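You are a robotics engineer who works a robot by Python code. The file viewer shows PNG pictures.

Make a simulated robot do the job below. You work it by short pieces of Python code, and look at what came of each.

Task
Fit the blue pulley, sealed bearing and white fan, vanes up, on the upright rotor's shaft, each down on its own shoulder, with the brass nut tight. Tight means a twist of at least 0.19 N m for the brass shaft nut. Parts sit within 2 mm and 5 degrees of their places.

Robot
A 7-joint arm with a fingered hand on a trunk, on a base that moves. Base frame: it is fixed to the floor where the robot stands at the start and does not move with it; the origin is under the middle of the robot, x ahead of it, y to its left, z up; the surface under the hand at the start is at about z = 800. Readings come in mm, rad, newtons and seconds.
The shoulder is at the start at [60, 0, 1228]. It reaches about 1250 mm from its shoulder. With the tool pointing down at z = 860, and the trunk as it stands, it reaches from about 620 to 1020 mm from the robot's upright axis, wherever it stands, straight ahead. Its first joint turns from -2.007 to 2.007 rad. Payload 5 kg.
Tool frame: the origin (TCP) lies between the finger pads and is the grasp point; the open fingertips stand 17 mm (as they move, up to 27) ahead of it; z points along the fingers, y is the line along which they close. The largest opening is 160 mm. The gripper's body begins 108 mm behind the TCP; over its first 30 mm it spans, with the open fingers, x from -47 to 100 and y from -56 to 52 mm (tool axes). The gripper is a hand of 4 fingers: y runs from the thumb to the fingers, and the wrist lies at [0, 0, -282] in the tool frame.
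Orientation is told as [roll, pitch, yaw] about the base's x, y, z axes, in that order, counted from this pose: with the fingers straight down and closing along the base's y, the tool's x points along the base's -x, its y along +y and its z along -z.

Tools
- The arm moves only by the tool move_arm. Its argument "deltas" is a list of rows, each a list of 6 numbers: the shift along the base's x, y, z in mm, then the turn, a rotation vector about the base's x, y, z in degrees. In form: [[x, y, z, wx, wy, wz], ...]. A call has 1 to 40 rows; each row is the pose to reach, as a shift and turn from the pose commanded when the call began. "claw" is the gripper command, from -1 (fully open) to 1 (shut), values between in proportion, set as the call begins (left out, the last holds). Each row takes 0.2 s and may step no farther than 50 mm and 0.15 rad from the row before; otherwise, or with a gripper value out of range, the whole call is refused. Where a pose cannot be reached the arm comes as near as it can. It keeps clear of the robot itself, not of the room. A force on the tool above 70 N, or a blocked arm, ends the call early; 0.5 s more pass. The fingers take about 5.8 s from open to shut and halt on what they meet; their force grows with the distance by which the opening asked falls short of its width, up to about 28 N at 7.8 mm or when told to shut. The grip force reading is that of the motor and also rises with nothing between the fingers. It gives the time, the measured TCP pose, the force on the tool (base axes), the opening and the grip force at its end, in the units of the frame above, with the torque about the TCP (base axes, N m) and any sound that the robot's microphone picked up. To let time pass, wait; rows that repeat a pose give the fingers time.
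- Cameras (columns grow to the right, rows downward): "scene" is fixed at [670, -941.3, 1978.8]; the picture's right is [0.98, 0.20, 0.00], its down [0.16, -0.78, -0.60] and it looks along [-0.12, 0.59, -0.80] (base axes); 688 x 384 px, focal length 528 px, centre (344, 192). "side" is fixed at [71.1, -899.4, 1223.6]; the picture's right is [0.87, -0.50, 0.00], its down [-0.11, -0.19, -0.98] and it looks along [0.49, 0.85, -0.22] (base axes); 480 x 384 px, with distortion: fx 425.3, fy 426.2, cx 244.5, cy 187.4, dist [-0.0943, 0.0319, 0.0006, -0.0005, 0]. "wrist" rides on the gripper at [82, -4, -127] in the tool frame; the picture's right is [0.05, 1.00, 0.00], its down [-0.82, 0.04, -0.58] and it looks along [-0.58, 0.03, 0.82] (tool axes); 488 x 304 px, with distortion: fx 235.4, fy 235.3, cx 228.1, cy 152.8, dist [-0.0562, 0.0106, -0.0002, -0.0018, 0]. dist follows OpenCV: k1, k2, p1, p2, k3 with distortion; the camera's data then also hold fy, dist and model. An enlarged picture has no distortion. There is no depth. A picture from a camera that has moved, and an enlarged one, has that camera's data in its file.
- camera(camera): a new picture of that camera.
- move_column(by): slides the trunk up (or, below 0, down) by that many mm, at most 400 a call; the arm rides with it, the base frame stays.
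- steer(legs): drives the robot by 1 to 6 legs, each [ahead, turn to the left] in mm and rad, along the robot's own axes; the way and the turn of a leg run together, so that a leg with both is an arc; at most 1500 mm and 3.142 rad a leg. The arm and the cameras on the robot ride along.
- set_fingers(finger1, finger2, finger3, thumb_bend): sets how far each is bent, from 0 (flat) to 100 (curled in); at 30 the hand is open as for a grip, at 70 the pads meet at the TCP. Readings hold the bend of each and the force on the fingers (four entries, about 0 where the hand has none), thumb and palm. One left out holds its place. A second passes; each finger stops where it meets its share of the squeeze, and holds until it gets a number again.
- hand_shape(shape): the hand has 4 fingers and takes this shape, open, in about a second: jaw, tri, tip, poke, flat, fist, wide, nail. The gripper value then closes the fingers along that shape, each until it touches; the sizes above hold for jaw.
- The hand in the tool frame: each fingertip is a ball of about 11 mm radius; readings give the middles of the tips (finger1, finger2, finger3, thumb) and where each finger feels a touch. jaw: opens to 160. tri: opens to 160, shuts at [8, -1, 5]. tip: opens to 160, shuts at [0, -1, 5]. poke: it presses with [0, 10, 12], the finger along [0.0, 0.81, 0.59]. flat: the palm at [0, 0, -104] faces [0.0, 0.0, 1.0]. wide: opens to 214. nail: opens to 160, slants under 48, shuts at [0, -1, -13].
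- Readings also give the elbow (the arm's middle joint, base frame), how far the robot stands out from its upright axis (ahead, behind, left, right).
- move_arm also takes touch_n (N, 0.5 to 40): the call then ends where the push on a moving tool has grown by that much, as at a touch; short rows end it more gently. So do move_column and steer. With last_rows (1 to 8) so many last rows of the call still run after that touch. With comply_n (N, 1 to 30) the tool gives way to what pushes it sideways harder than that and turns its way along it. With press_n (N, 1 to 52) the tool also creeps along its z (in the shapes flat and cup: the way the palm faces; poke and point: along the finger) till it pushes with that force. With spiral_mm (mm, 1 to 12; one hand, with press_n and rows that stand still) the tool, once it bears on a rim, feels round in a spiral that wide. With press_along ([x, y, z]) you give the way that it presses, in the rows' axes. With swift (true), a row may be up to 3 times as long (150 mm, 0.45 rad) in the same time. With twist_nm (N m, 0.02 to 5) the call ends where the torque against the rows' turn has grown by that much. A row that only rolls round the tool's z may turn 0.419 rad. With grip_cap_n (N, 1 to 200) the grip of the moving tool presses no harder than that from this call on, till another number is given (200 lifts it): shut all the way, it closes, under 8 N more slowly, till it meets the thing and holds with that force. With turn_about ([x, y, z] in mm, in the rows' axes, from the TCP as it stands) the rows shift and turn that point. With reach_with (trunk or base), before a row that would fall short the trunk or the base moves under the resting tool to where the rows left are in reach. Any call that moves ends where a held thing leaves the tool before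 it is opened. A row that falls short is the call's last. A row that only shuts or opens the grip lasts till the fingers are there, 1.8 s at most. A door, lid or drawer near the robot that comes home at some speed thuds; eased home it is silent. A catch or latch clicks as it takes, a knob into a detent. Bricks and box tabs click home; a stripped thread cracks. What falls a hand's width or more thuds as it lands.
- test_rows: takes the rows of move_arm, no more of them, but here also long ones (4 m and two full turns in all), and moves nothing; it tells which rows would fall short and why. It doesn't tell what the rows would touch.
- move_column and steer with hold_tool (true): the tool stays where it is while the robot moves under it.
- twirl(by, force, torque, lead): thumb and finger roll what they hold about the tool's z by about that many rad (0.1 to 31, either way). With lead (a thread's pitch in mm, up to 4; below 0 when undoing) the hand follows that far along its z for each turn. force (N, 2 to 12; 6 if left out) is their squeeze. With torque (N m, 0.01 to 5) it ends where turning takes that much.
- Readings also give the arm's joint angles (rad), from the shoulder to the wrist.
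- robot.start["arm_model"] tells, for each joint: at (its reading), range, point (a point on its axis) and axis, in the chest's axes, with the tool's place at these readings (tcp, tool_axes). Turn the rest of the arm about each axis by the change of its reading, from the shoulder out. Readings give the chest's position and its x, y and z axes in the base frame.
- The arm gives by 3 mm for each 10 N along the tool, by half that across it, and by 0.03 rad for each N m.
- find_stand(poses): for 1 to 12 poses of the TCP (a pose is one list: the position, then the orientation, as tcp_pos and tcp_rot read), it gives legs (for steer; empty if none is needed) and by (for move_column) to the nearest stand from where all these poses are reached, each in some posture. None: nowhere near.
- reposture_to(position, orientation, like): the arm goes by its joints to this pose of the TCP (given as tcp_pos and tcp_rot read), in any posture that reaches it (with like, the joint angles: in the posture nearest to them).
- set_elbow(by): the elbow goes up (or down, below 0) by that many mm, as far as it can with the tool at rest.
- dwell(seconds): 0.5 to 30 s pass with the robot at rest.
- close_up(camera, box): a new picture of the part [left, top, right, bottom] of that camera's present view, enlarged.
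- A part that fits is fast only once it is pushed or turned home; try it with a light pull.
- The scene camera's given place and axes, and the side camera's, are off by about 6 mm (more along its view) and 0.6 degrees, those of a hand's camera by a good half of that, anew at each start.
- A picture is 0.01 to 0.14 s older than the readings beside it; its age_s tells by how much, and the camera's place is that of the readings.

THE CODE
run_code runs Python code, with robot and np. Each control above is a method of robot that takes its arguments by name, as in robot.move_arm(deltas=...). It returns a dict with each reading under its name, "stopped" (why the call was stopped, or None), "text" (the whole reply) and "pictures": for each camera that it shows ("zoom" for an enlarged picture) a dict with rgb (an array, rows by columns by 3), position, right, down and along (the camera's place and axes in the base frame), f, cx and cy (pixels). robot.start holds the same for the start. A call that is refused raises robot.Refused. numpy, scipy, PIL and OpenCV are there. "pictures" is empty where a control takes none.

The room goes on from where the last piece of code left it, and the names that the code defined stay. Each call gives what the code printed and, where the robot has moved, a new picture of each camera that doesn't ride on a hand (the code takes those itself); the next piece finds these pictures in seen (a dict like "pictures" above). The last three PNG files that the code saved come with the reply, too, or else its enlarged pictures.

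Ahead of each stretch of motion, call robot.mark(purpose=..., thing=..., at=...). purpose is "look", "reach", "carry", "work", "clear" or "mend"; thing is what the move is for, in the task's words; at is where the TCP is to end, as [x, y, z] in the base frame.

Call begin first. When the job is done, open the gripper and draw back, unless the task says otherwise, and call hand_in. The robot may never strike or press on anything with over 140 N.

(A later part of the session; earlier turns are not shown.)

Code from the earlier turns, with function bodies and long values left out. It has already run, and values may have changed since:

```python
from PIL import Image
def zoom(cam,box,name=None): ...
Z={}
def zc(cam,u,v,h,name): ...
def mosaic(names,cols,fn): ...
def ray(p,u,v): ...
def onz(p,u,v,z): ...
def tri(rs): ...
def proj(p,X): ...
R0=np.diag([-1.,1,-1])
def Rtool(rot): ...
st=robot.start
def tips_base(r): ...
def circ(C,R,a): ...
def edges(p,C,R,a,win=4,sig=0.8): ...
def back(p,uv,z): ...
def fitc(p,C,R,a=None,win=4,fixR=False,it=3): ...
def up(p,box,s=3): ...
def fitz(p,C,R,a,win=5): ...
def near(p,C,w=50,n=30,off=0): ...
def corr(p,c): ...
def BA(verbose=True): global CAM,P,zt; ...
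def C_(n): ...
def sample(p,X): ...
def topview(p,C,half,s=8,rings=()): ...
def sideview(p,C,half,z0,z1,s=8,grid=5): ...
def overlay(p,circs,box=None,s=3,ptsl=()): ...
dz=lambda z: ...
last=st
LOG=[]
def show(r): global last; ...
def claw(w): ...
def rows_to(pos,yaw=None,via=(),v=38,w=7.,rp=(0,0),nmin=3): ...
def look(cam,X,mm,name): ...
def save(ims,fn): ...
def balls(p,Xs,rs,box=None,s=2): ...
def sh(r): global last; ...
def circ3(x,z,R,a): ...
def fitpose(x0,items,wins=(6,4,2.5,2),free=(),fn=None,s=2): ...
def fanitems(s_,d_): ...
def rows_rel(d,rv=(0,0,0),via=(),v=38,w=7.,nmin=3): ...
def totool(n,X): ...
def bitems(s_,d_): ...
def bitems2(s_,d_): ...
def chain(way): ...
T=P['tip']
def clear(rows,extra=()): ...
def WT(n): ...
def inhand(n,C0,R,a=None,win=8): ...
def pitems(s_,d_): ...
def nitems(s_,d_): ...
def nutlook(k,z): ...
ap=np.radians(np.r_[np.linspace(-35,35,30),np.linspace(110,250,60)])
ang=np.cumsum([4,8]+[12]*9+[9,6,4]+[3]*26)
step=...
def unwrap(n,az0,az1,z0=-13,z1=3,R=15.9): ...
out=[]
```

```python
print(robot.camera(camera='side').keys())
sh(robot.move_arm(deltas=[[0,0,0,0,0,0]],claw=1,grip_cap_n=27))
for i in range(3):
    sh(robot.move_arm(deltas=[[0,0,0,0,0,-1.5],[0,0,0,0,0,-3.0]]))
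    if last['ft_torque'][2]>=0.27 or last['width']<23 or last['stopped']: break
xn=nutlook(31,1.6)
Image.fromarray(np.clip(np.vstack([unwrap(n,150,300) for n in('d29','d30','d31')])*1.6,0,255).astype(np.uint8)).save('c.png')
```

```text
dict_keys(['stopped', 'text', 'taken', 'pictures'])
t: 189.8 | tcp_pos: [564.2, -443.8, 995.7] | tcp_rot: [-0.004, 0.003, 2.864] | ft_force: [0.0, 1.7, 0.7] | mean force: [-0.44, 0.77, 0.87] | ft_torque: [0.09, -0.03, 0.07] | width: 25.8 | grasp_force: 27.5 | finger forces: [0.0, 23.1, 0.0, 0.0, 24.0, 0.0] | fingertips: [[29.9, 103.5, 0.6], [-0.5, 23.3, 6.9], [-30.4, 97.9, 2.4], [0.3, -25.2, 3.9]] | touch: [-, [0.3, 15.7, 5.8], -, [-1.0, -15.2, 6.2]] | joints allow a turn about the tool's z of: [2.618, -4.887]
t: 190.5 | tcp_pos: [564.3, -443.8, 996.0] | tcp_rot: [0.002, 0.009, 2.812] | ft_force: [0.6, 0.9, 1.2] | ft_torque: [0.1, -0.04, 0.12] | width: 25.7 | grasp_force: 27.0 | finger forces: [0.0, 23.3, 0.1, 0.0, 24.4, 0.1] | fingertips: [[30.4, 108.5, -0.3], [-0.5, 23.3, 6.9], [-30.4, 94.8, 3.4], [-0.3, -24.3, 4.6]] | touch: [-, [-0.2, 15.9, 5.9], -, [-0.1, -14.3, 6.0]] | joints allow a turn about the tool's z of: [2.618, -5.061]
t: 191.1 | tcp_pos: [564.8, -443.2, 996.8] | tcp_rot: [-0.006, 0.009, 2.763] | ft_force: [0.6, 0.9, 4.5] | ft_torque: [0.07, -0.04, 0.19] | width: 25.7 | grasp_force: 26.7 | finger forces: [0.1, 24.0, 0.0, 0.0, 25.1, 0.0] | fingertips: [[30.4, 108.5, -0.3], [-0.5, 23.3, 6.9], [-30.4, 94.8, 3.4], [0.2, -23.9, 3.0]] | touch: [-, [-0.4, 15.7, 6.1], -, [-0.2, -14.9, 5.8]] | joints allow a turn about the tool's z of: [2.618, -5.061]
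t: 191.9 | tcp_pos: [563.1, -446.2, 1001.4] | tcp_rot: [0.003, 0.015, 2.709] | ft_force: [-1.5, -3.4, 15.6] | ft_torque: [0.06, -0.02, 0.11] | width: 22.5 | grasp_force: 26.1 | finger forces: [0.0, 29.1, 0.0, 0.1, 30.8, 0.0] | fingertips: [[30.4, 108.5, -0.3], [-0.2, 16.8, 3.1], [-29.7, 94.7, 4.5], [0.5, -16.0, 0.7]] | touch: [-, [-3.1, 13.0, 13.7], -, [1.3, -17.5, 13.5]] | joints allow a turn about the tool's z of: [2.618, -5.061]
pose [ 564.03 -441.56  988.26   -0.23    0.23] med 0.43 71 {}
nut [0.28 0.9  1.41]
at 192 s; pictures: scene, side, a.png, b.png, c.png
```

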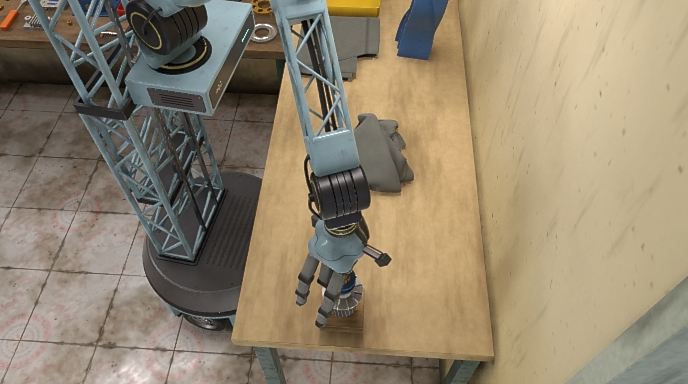

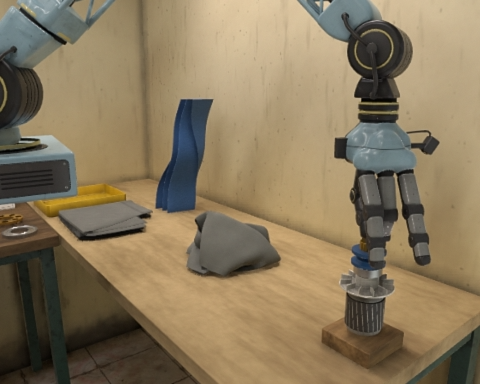

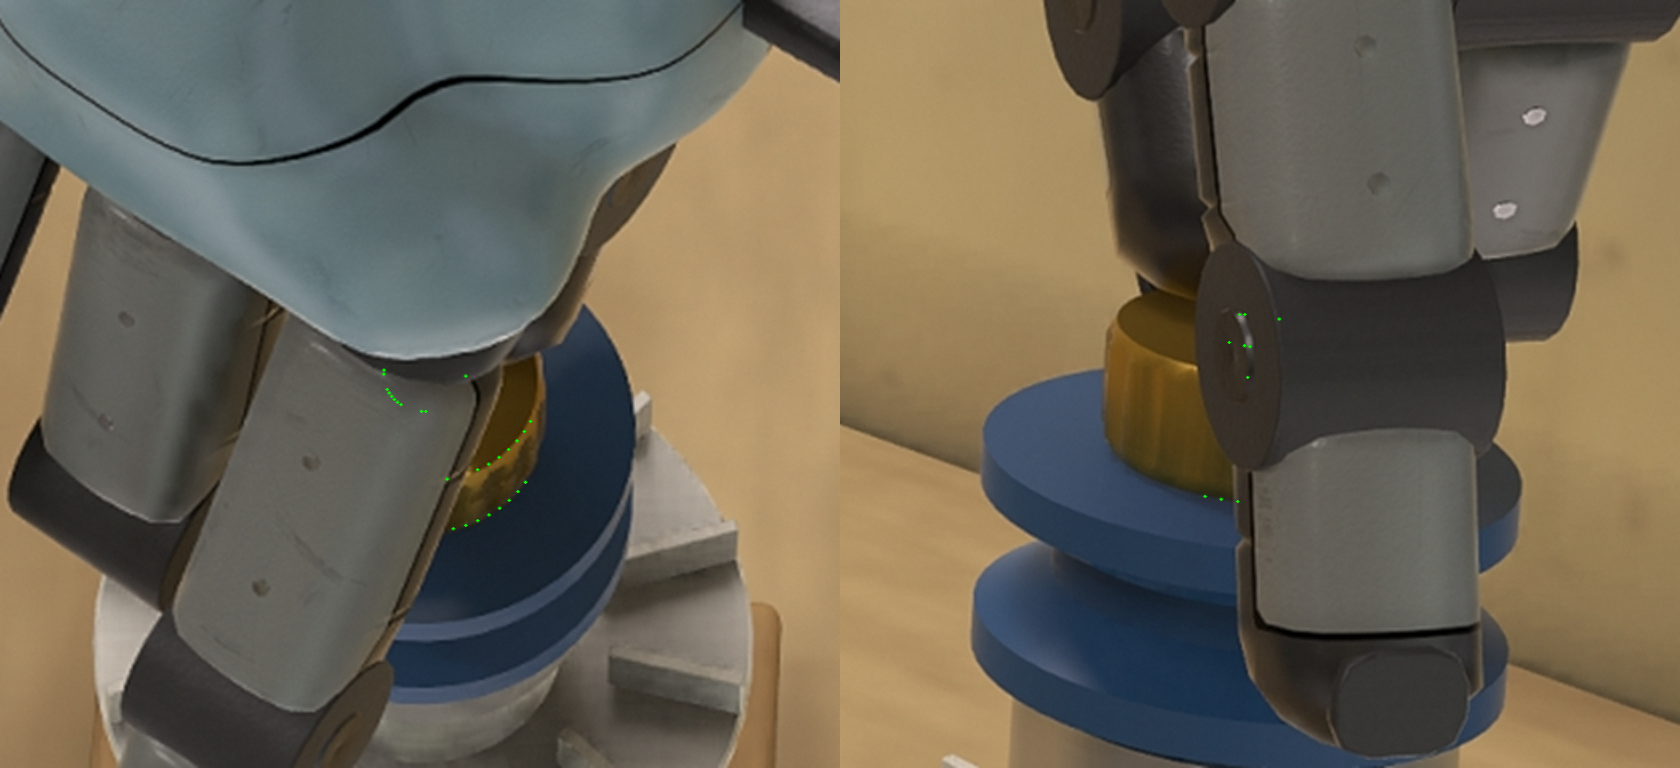

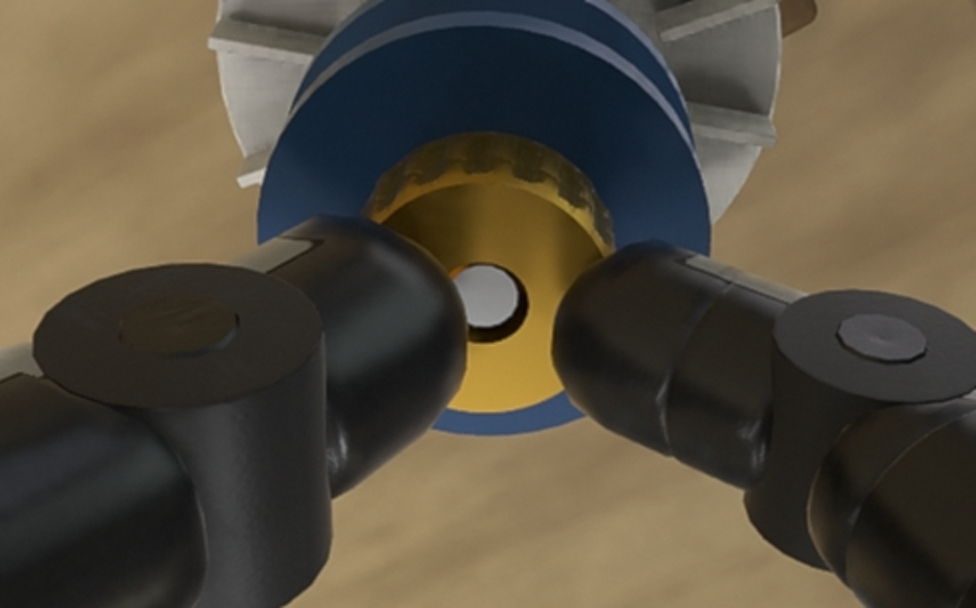

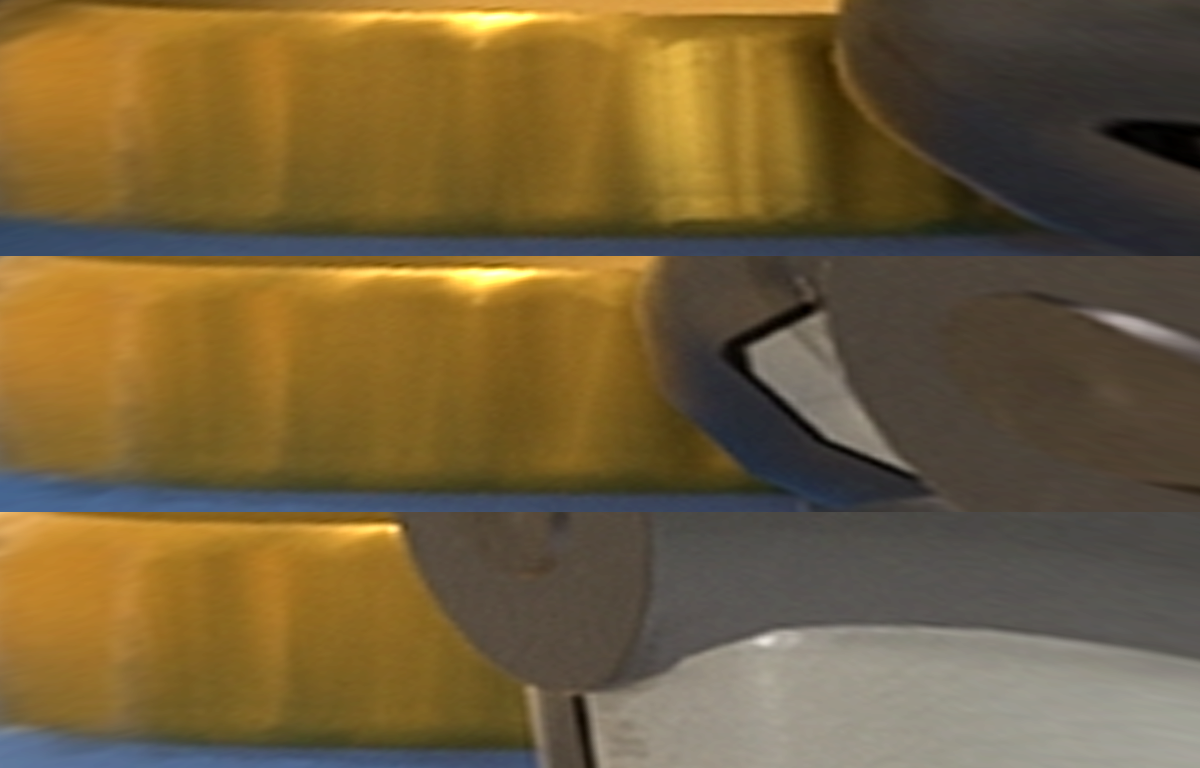

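```python
robot.mark(purpose='mend',thing='brass nut',at=[float(T[0]),float(T[1]),994.5])
sh(robot.move_arm(deltas=[[0,0,0,0,0,0]],claw=claw(39)))
if last['width']<35: sh(robot.move_arm(deltas=[[0,0,0,0,0,0]]*2))
sh(robot.move_arm(deltas=rows_rel([0,0,0],[0,0,31],w=9)))
xn=nutlook(32,1.8)
def nutray(n,z):
    p=WT(n);im=Z[n]['rgb'];best=None
    c,r,e=fitc(p,[-0.6-(z+7)*0.62,0,z],15.15,np.radians(np.linspace(-50,50,50)),win=7,fixR=True,it=4)
    c2,r2,e2=fitc(p,c,5.3,np.radians(np.linspace(-110,110,60)),win=3,fixR=True)
    return c,c2
for n in('w21','w27','w28','w29','w30','w32'): print(n,nutray(n,-7))
for n,z in(('w27',-20),('w28',-21),('w29',-22),('w30',-22),('w32',-21.5)): print(n,inhand(n,[-0.5,0,z],28.,ap,win=6))
```

```text
t: 194.0 | tcp_pos: [563.1, -446.6, 1001.7] | tcp_rot: [0.003, 0.015, 2.709] | ft_force: [0.8, 0.1, 0.3] | mean force: [-0.52, -0.35, 0.61] | ft_torque: [0.01, -0.03, 0.01] | width: 40.1 | grasp_force: 0.1 | finger forces: [0.1, 0.1, 0.1, 0.1, 0.0, 0.0] | fingertips: [[30.3, 123.8, -14.4], [0.1, 30.7, 5.8], [-29.8, 125.3, -14.6], [0.5, -33.0, 3.9]] | joints allow a turn about the tool's z of: [2.618, -5.061]
t: 195.7 | tcp_pos: [562.7, -442.9, 994.1] | tcp_rot: [0.003, 0.008, -3.034] | ft_force: [-0.1, -0.1, -0.8] | ft_torque: [0.01, -0.02, -0.01] | width: 39.6 | grasp_force: 0.0 | finger forces: [0.0, 0.0, 0.1, 0.1, 0.0, 0.0] | fingertips: [[30.3, 123.8, -14.4], [0.1, 30.7, 5.8], [-29.8, 125.3, -14.6], [0.1, -32.3, 3.6]] | joints allow a turn about the tool's z of: [3.142, -4.538]
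pose [ 562.41 -443.81  989.31   -0.43   -0.23] med 0.2 176 {}
nut [-1.34 -1.36  2.46]
w21 (array([-0.08, -0.02, -7.  ]), array([-0.06, -0.04, -7.  ]))
w27 (array([ 0.89, -0.47, -7.  ]), array([ 0.91, -0.45, -7.  ]))
w28 (array([ 0.43,  0.59, -7.  ]), array([ 0.38,  0.61, -7.  ]))
w29 (array([ 0.23,  0.28, -7.  ]), array([ 0.17,  0.25, -7.  ]))
w30 (array([-0.41,  0.12, -7.  ]), array([-0.42,  0.11, -7.  ]))
w32 (array([ 0.05,  0.51, -7.  ]), array([-0.02,  0.5 , -7.  ]))
w27 (array([ -0.58,  -0.9 , -20.6 ]), 0.07473415476311018)
w28 (array([ -0.71,   0.73, -20.6 ]), 0.02911643682596754)
w29 (array([  0.09,  -0.08, -26.38]), 0.060386668874985006)
w30 (array([ -0.42,  -0.17, -20.75]), 0.05830893866389353)
w32 (array([ -3.38,   0.09, -16.22]), 0.12888420481958818)
at 196 s; pictures: scene, side, a.png, b.png
```

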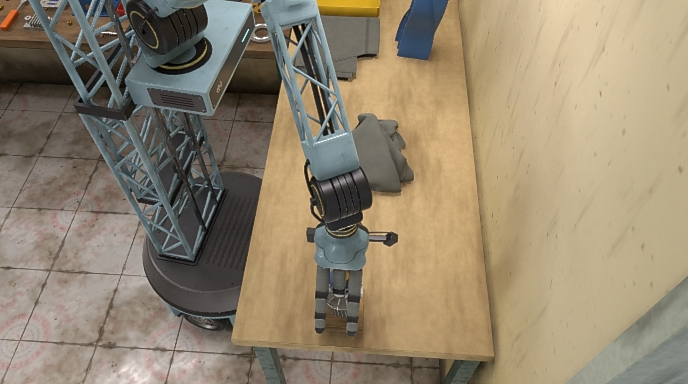

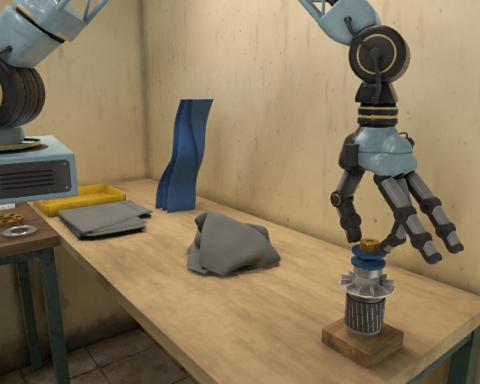

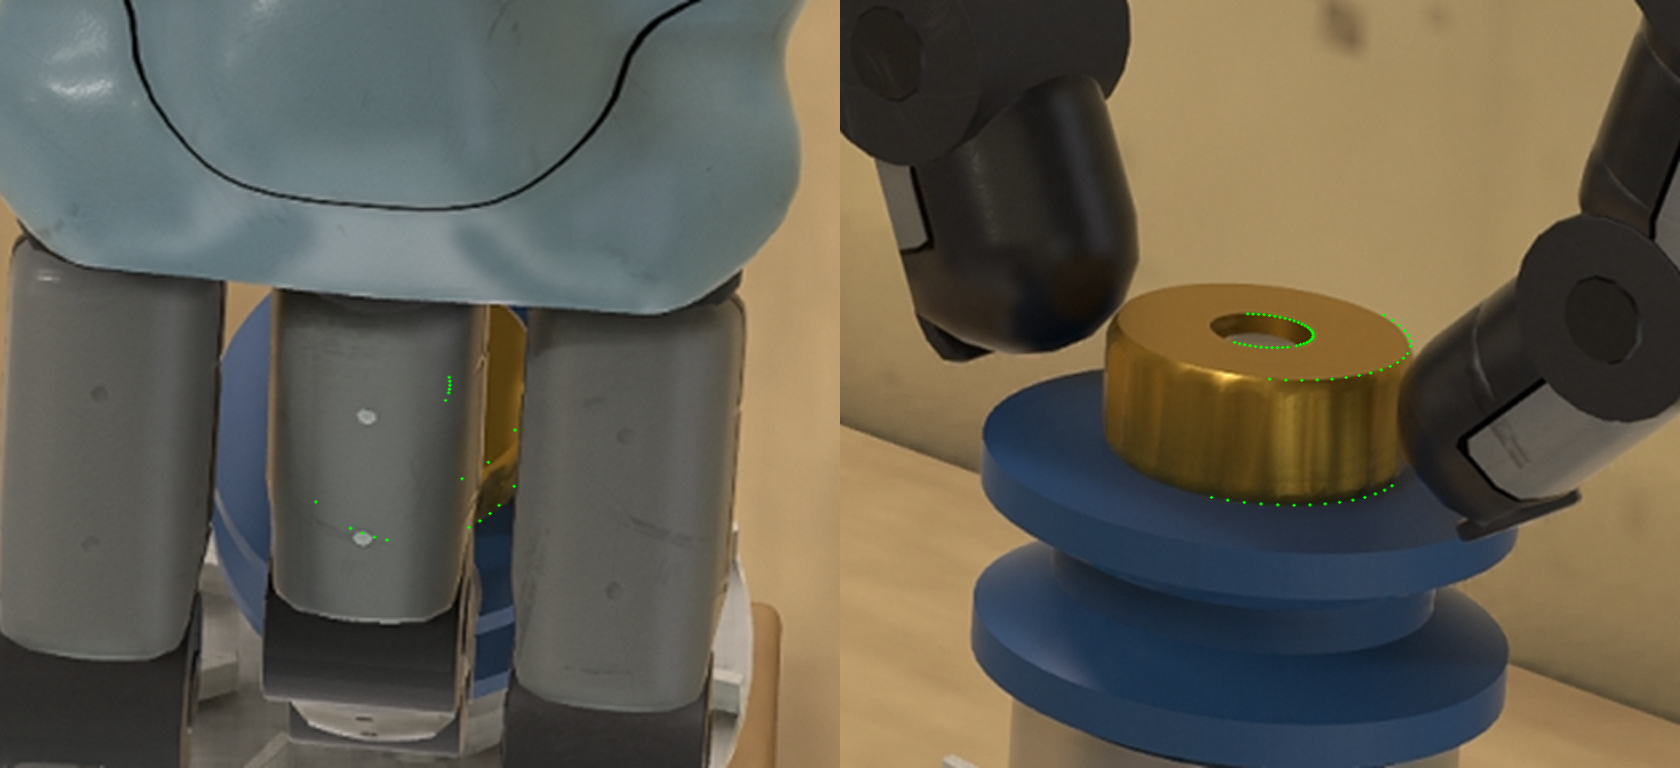

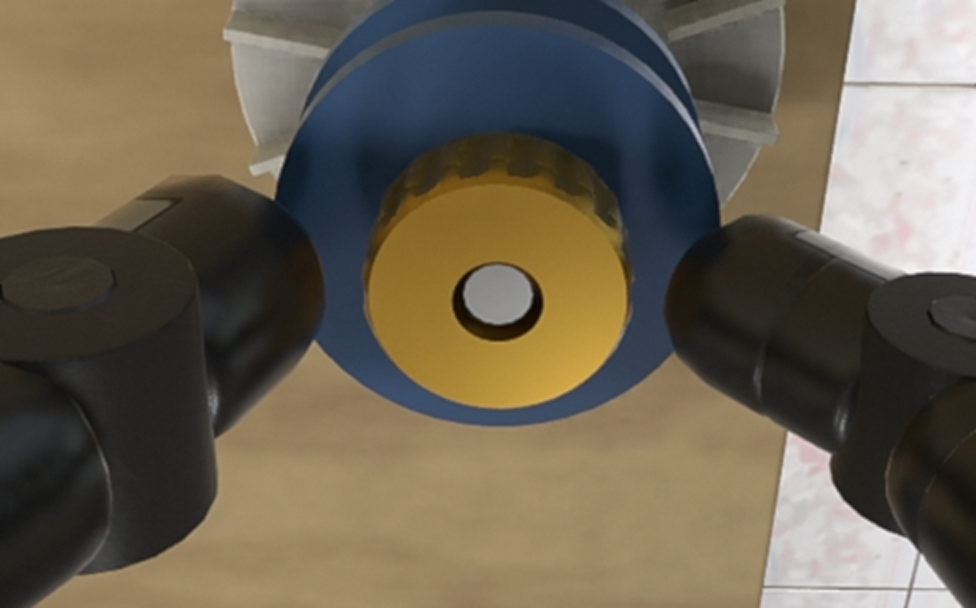

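```python
def corner(n,u,v,hw=5.5):
    o,d=ray(C_(n),30+(u-840)/2,v/2);y=Z[n]['rot'][2];ex=np.array([np.cos(y),np.sin(y),0]);ey=np.array([-np.sin(y),np.cos(y),0])
    s=(hw-(o-T)@ex)/(d@ex);X=o+s*d-T;return X@ey,X[2]+12.45
print('d27',corner('d27',1510,533),'d29',corner('d29',1404,527),'d32',corner('d32',1465,541))
# wrist: pulley outline and fan outline, fitted on the far arc and the near lower edge
def handz(n,z0):
    p=WT(n);x=np.array([-0.7,0.2,z0]);tz=Rtool(Z[n]['rot']).T@[0,0,1.];tz=R0@tz
    tilt=np.degrees([-tz[1],tz[0]])
    items=[('wT'+n,0,28,150,210),('wT'+n,0,28,-50,50),('wT'+n,-4,28,-50,50),('wT'+n,-61.4,45,-95,-60),('wT'+n,-61.4,45,60,95),('wT'+n,14.25 if n>'w28' else 14.75,15.15,130,230)]
    return fitpose(np.r_[x,tilt],items,wins=(3,2,1.5,1.5))
for n,z in(('w27',-20),('w28',-21),('w29',-21.3),('w30',-21.6),('w32',-21.4)): print(n,end=' ');handz(n,z)
t=tips_base(last)[[1,3]]
save([balls(C_('d32'),t,[11,13]),balls(C_('d27'),Z['d27']['tips'][[1,3]],[11,13])],'a.png')
```

```text
d27 (np.float64(28.862991520046876), np.float64(-0.8766752933706137)) d29 (np.float64(24.056007392538213), np.float64(0.8592880768594107)) d32 (np.float64(30.966940629453095), np.float64(1.4640380410130085))
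w27 pose [ -1.59  -0.58 -18.5    0.25   1.76] med 0.3 105 {}
w28 pose [ -1.27   0.67 -19.49   0.13   0.71] med 0.14 120 {}
w29 pose [ -0.44   0.21 -20.26   0.18  -0.7 ] med 0.26 109 {}
w30 pose [ -0.74   0.01 -20.71   0.29  -0.9 ] med 0.2 108 {}
w32 pose [ -0.65   0.42 -20.21   0.03  -0.58] med 0.26 109 {}
at 196 s; pictures: a.png
```

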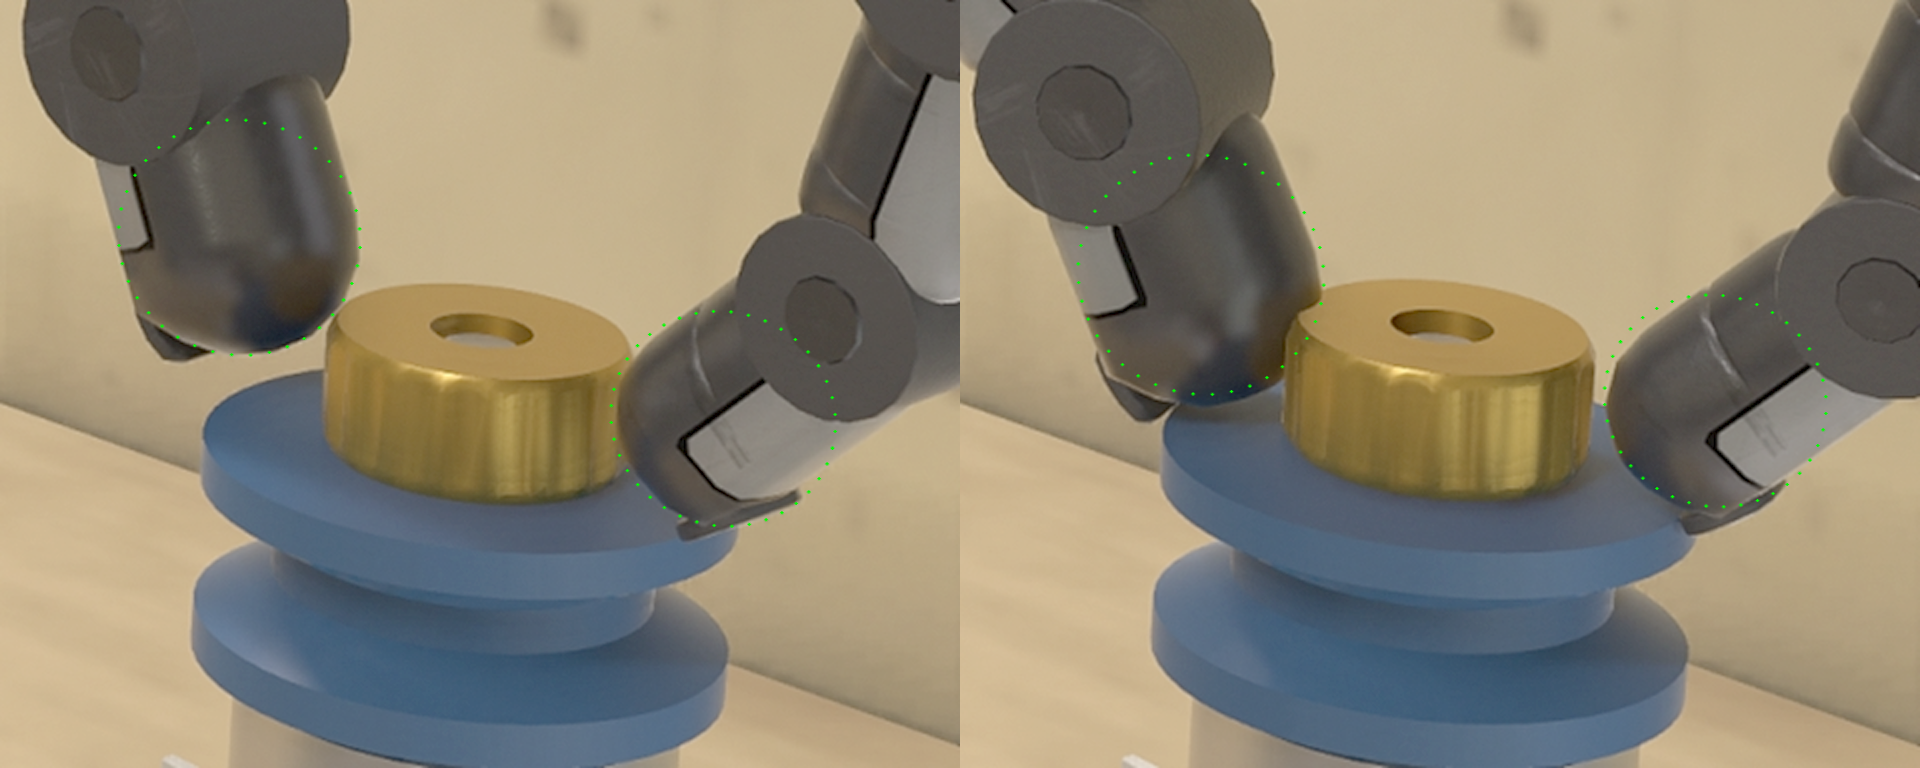

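```python
sh(robot.move_arm(deltas=[[-0.35,-0.4,-0.7,0,0,0]],claw=1,grip_cap_n=23))
if last['grasp_force']<18: sh(robot.move_arm(deltas=[[0,0,0,0,0,0]]*2))
assert last['width']<29 and last['touch'][1][2]<10 and last['touch'][3][2]<10
robot.mark(purpose='work',thing='brass nut',at=[float(T[0]),float(T[1]),994.5])
sh(robot.move_arm(deltas=[[0,0,-0.8,0,0,-2.0],[0,0,-0.8,0,0,-4.0],[0,0,-0.8,0,0,-6.0]]))
for i in range(2):
    if last['ft_torque'][2]>=0.27 or last['width']<24 or last['stopped']: break
    sh(robot.move_arm(deltas=[[0,0,0,0,0,-2.0]]))
xn=nutlook(33,1.8)
Image.fromarray(np.clip(np.vstack([unwrap(n,150,300) for n in('d29','d32','d33')])*1.6,0,255).astype(np.uint8)).save('c.png')
```

```text
t: 197.9 | tcp_pos: [563.7, -443.3, 994.3] | tcp_rot: [0.003, 0.008, -3.036] | ft_force: [-0.8, 0.9, -0.7] | ft_torque: [0.0, -0.01, 0.05] | width: 28.1 | grasp_force: 22.5 | finger forces: [0.0, 19.8, 0.0, 0.0, 20.0, 0.1] | fingertips: [[29.7, 97.1, 3.6], [0.5, 22.3, 4.7], [-30.1, 105.9, 0.4], [0.2, -25.4, 2.9]] | touch: [-, [-1.4, 16.5, 5.2], -, [0.6, -15.6, 3.2]] | joints allow a turn about the tool's z of: [3.142, -4.538]
t: 198.8 | tcp_pos: [564.0, -443.2, 994.3] | tcp_rot: [0.001, 0.01, -3.136] | ft_force: [-2.3, 1.0, 0.3] | ft_torque: [0.0, 0.01, 0.37] | width: 28.0 | grasp_force: 22.7 | finger forces: [0.1, 22.3, 0.0, 0.0, 23.3, 0.0] | fingertips: [[29.9, 95.0, 4.0], [0.5, 22.3, 4.7], [-30.1, 105.9, 0.4], [0.2, -25.4, 2.9]] | touch: [-, [-1.6, 15.2, 4.4], -, [2.5, -16.4, 4.4]] | joints allow a turn about the tool's z of: [2.967, -4.712]
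pose [ 562.71 -443.55  989.19   -0.16   -0.31] med 0.19 147 {}
nut [-1.04 -1.1   2.34]
at 199 s; pictures: scene, side, a.png, b.png, c.png
```

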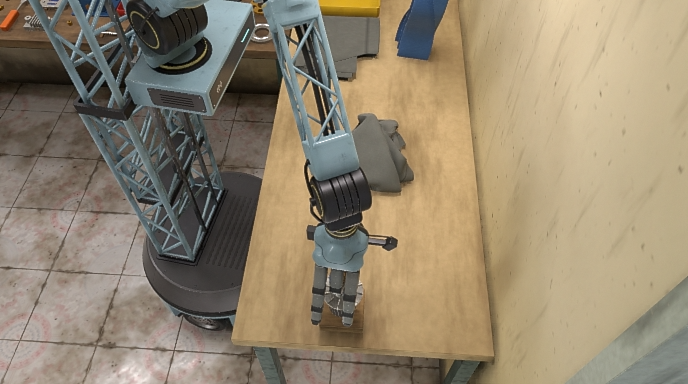

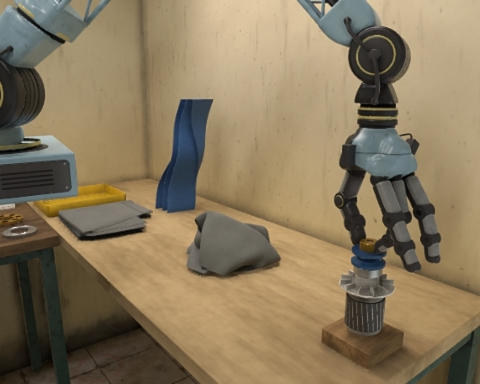

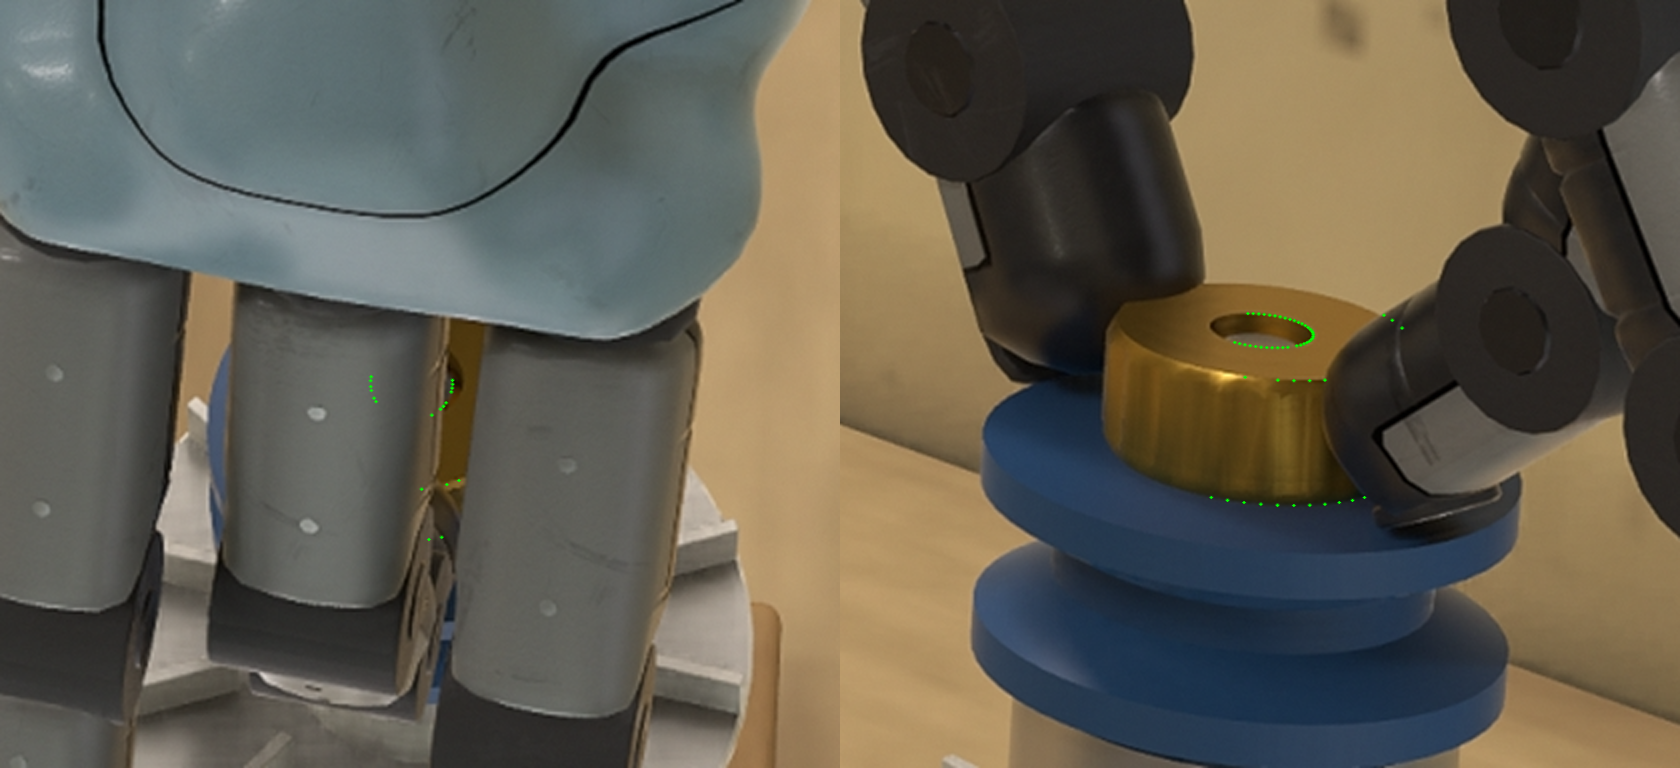

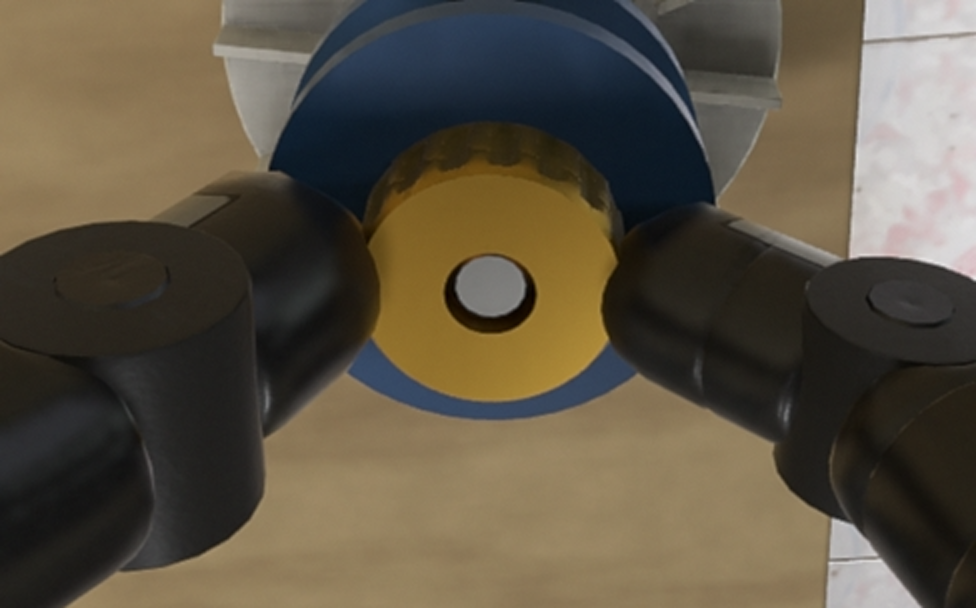

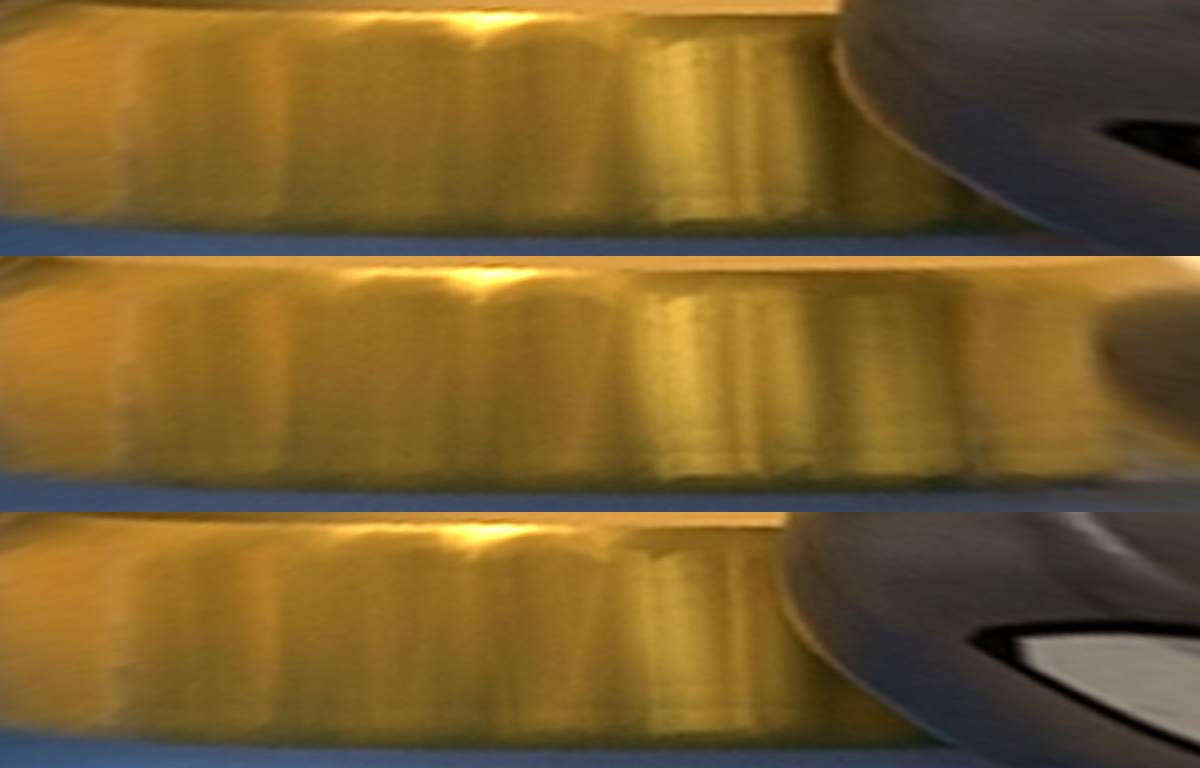

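```python
p0=np.array(last['tcp_pos'])
robot.mark(purpose='clear',thing='brass nut',at=[float(p0[0]),float(p0[1])+70,float(p0[2])+140])
sh(robot.move_arm(deltas=[[0,0,1.0,0,0,0]],claw=claw(44)))
if last['grasp_force']>2 or last['width']<33: sh(robot.move_arm(deltas=[[0,0,0,0,0,0]]*2))
show(robot.move_arm(deltas=rows_rel([0,70,140],via=[[0,0,60],[0,10,110]],v=36),claw=claw(90)))
look('scene',T-dz(25),120,'s34');look('side',T-dz(40),120,'d34');zc('side',364,325,96,'d_rot4')
xn=fitpose(np.r_[T+dz(1.8),0,0],nitems('s34','d34'),wins=(3,2,2));print('nut',xn[:3]-T)
xp=fitpose(np.r_[T-dz(12.4),0,0],pitems('s34','d34'),wins=(3,2,2));print('pulley',xp[:3]-T)
p=C_('d34');print('bearing bottom',fitz(p,T-dz(51.9),23.4,near(p,T,50),3)-T[2]-0.5,'fan bottom',fitz(p,T-dz(75.9),45,near(p,T,60),3)-T[2])
save([up(Z['s34'],[144,0,544,384],2),up(Z['d34'],[0,0,480,384],2)],'a.png')
s_=robot.camera(camera='scene')['pictures']['scene']['rgb']
save([np.clip(np.abs(s_.astype(int)-st['pictures']['scene']['rgb'])*3,0,255).astype(np.uint8),np.clip(np.abs(Z['d_rot2']['rgb'].astype(int)-Z['d_rot4']['rgb'])*4,0,255).astype(np.uint8)],'b.png')
look('side',T-dz(4),80,'d35')
Image.fromarray(np.clip(np.vstack([unwrap(n,150,300) for n in('d32','d33','d35')])*1.6,0,255).astype(np.uint8)).save('c.png')
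```

```text
t: 199.5 | tcp_pos: [562.4, -443.0, 995.3] | tcp_rot: [0.002, 0.009, 3.142] | ft_force: [-0.8, 0.7, 0.3] | ft_torque: [-0.03, -0.01, -0.02] | width: 31.4 | grasp_force: 0.0 | finger forces: [0.1, 0.6, 0.0, 0.1, 0.7, 0.2] | fingertips: [[29.9, 95.0, 4.0], [0.1, 24.4, 5.9], [-29.8, 106.8, -1.7], [0.0, -28.7, 3.6]] | touch: [-, [-1.7, 16.8, 6.2], -, [2.7, -15.8, 4.5]] | joints allow a turn about the tool's z of: [2.967, -4.712]
t: 200.4 | tcp_pos: [562.4, -443.1, 995.4] | tcp_rot: [0.004, 0.009, 3.14] | ft_force: [0.5, 0.3, 0.5] | mean force: [-0.03, -0.32, -0.08] | ft_torque: [0.04, -0.05, 0.0] | width: 43.8 | grasp_force: 0.2 | finger forces: [0.0, 0.0, 0.0, 0.1, 0.1, 0.0] | fingertips: [[29.7, 122.5, -13.7], [1.4, 31.7, 5.9], [-29.4, 121.4, -10.4], [0.4, -36.0, 4.2]] | joints allow a turn about the tool's z of: [2.967, -4.712]
t: 202.5
tcp_pos: [562.9, -374.5, 1134.9]
tcp_rot: [0.004, 0.009, 3.14]
ft_force: [-0.1, 0.6, 0.0]
ft_torque: [0.01, 0.01, 0.01]
width: 89.5
grasp_force: 0.1
shape: tip
bend: [1.0, 48.0, 1.0, 48.0]
finger forces: [0.0, 0.0, 0.0, 0.1, 0.1, 0.1]
fingertips: [[30.1, 124.6, -14.4], [-0.1, 55.1, 7.0], [-29.9, 124.5, -15.5], [0.0, -57.4, 3.4]]
joint angles: [0.314, 0.436, -0.414, 1.836, 0.222, 0.908, 0.744]
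elbow: [289.3, -94.6, 1665.1]
joints allow a turn about the tool's z of: [2.967, -4.887]
trunk travel left (down, up): [-583.0, 407.0]
robot x, y, heading: [-1.5, 2.8, -0.002]
stands out: [669.0, 310.0, 350.0, 514.0]
chest position: [0.0, -0.2, 1227.6]
chest axes: [[1.0, 0.0, -0.0001], [0.0, 1.0, 0.0002], [0.0001, -0.0002, 1.0]]
pose [ 563.71 -442.35  988.79    0.41    0.01] med 0.2 254 {}
nut [-0.04  0.1   1.94]
pose [ 563.59 -442.24  974.44   -0.06    0.01] med 0.2 169 {}
pulley [ -0.16   0.21 -12.41]
bearing bottom -52.33170244288897 fan bottom -75.75660330049891
at 202 s; pictures: scene, side, a.png, b.png, c.png
```

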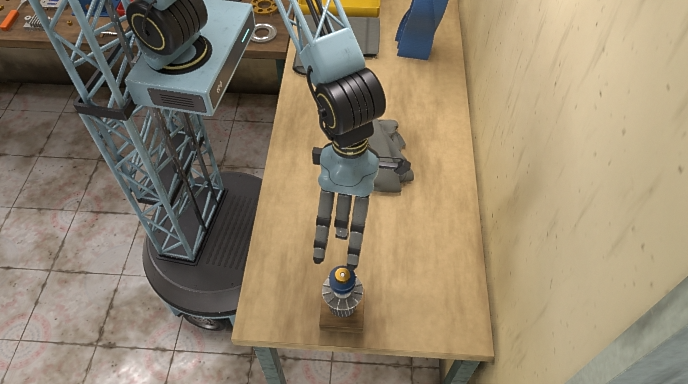

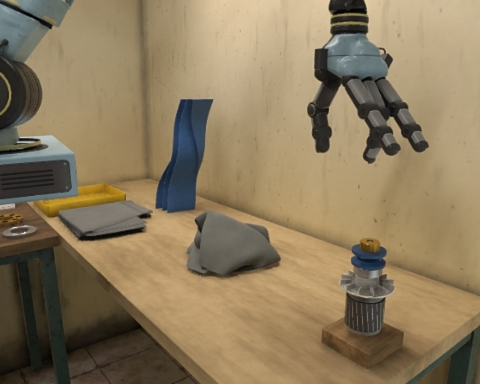

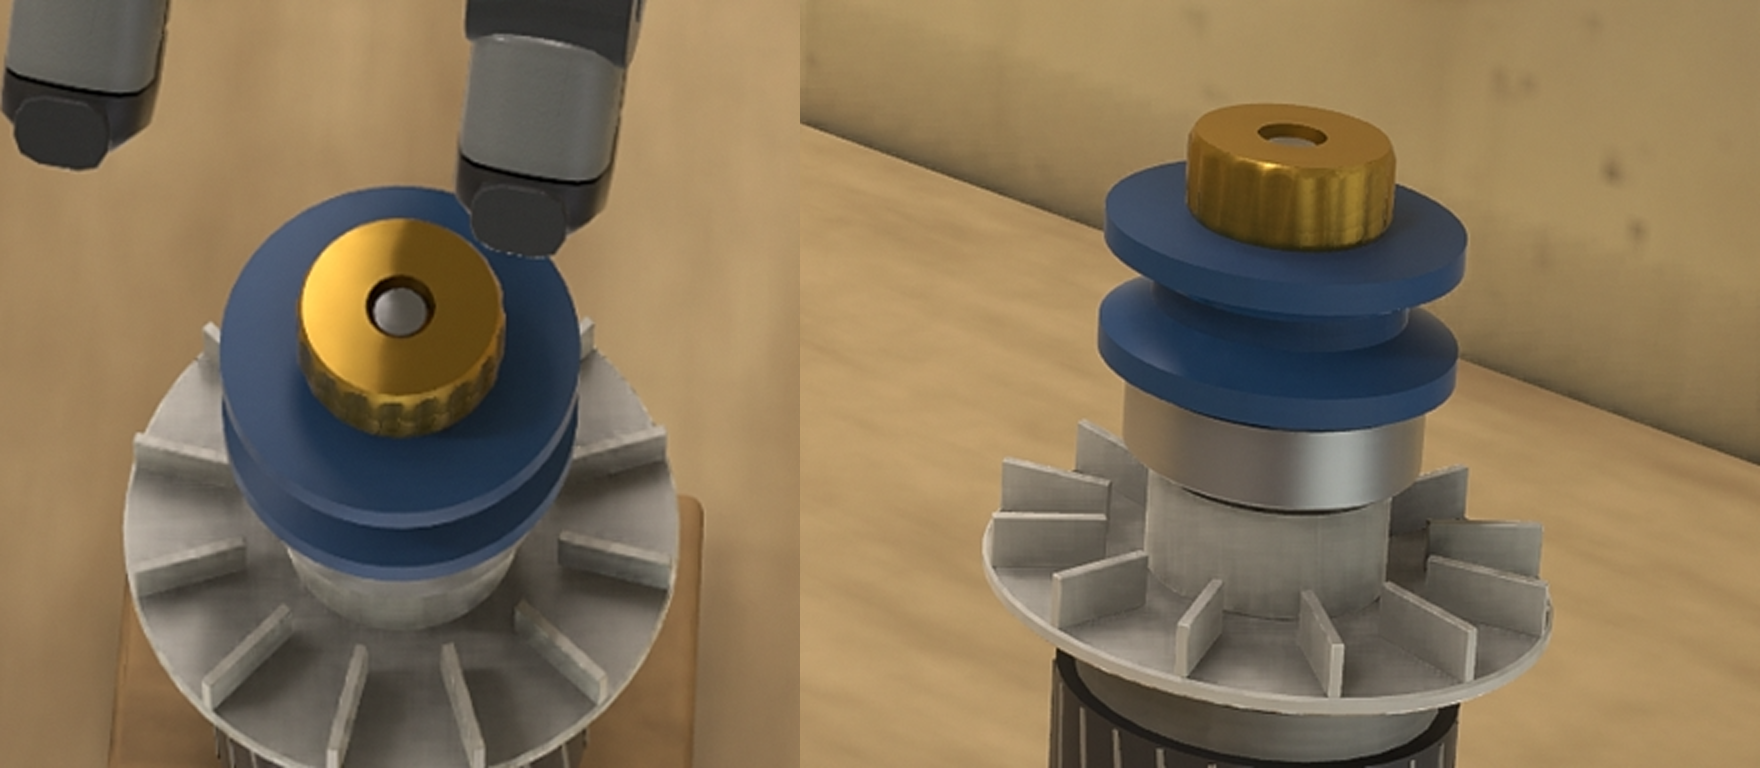

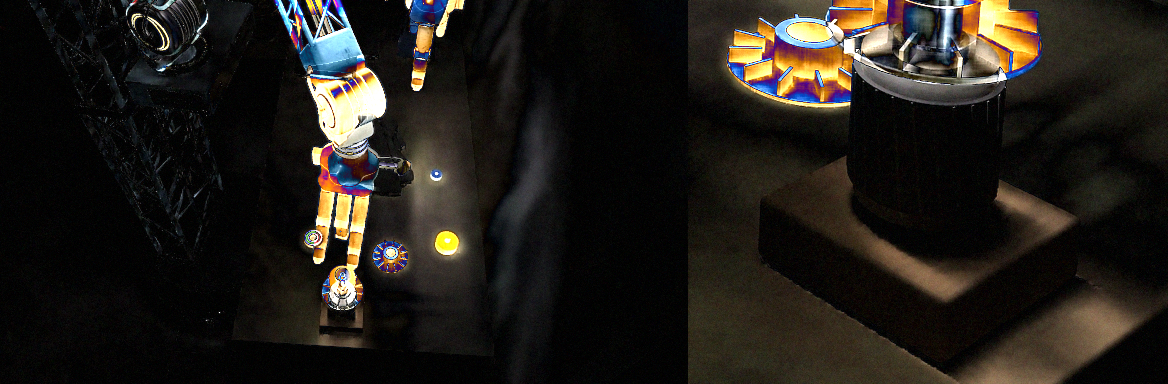

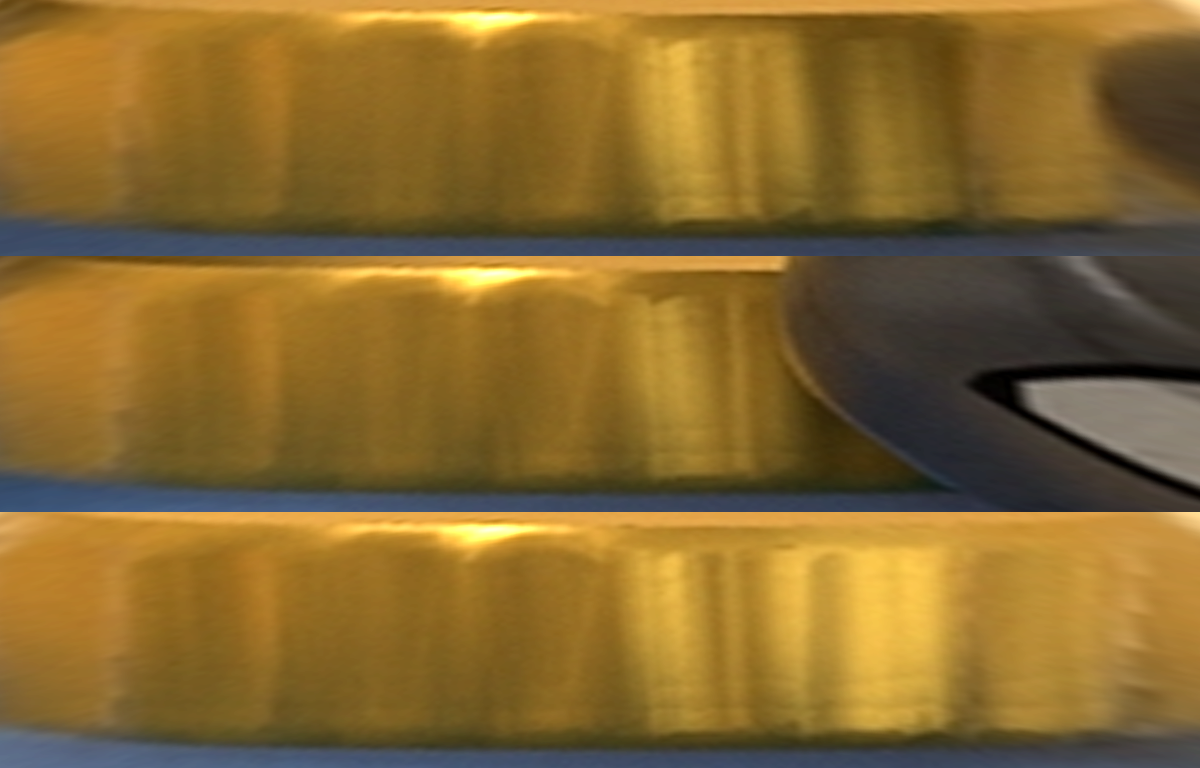

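Request:
hand_in()

```text
Handed in.
```

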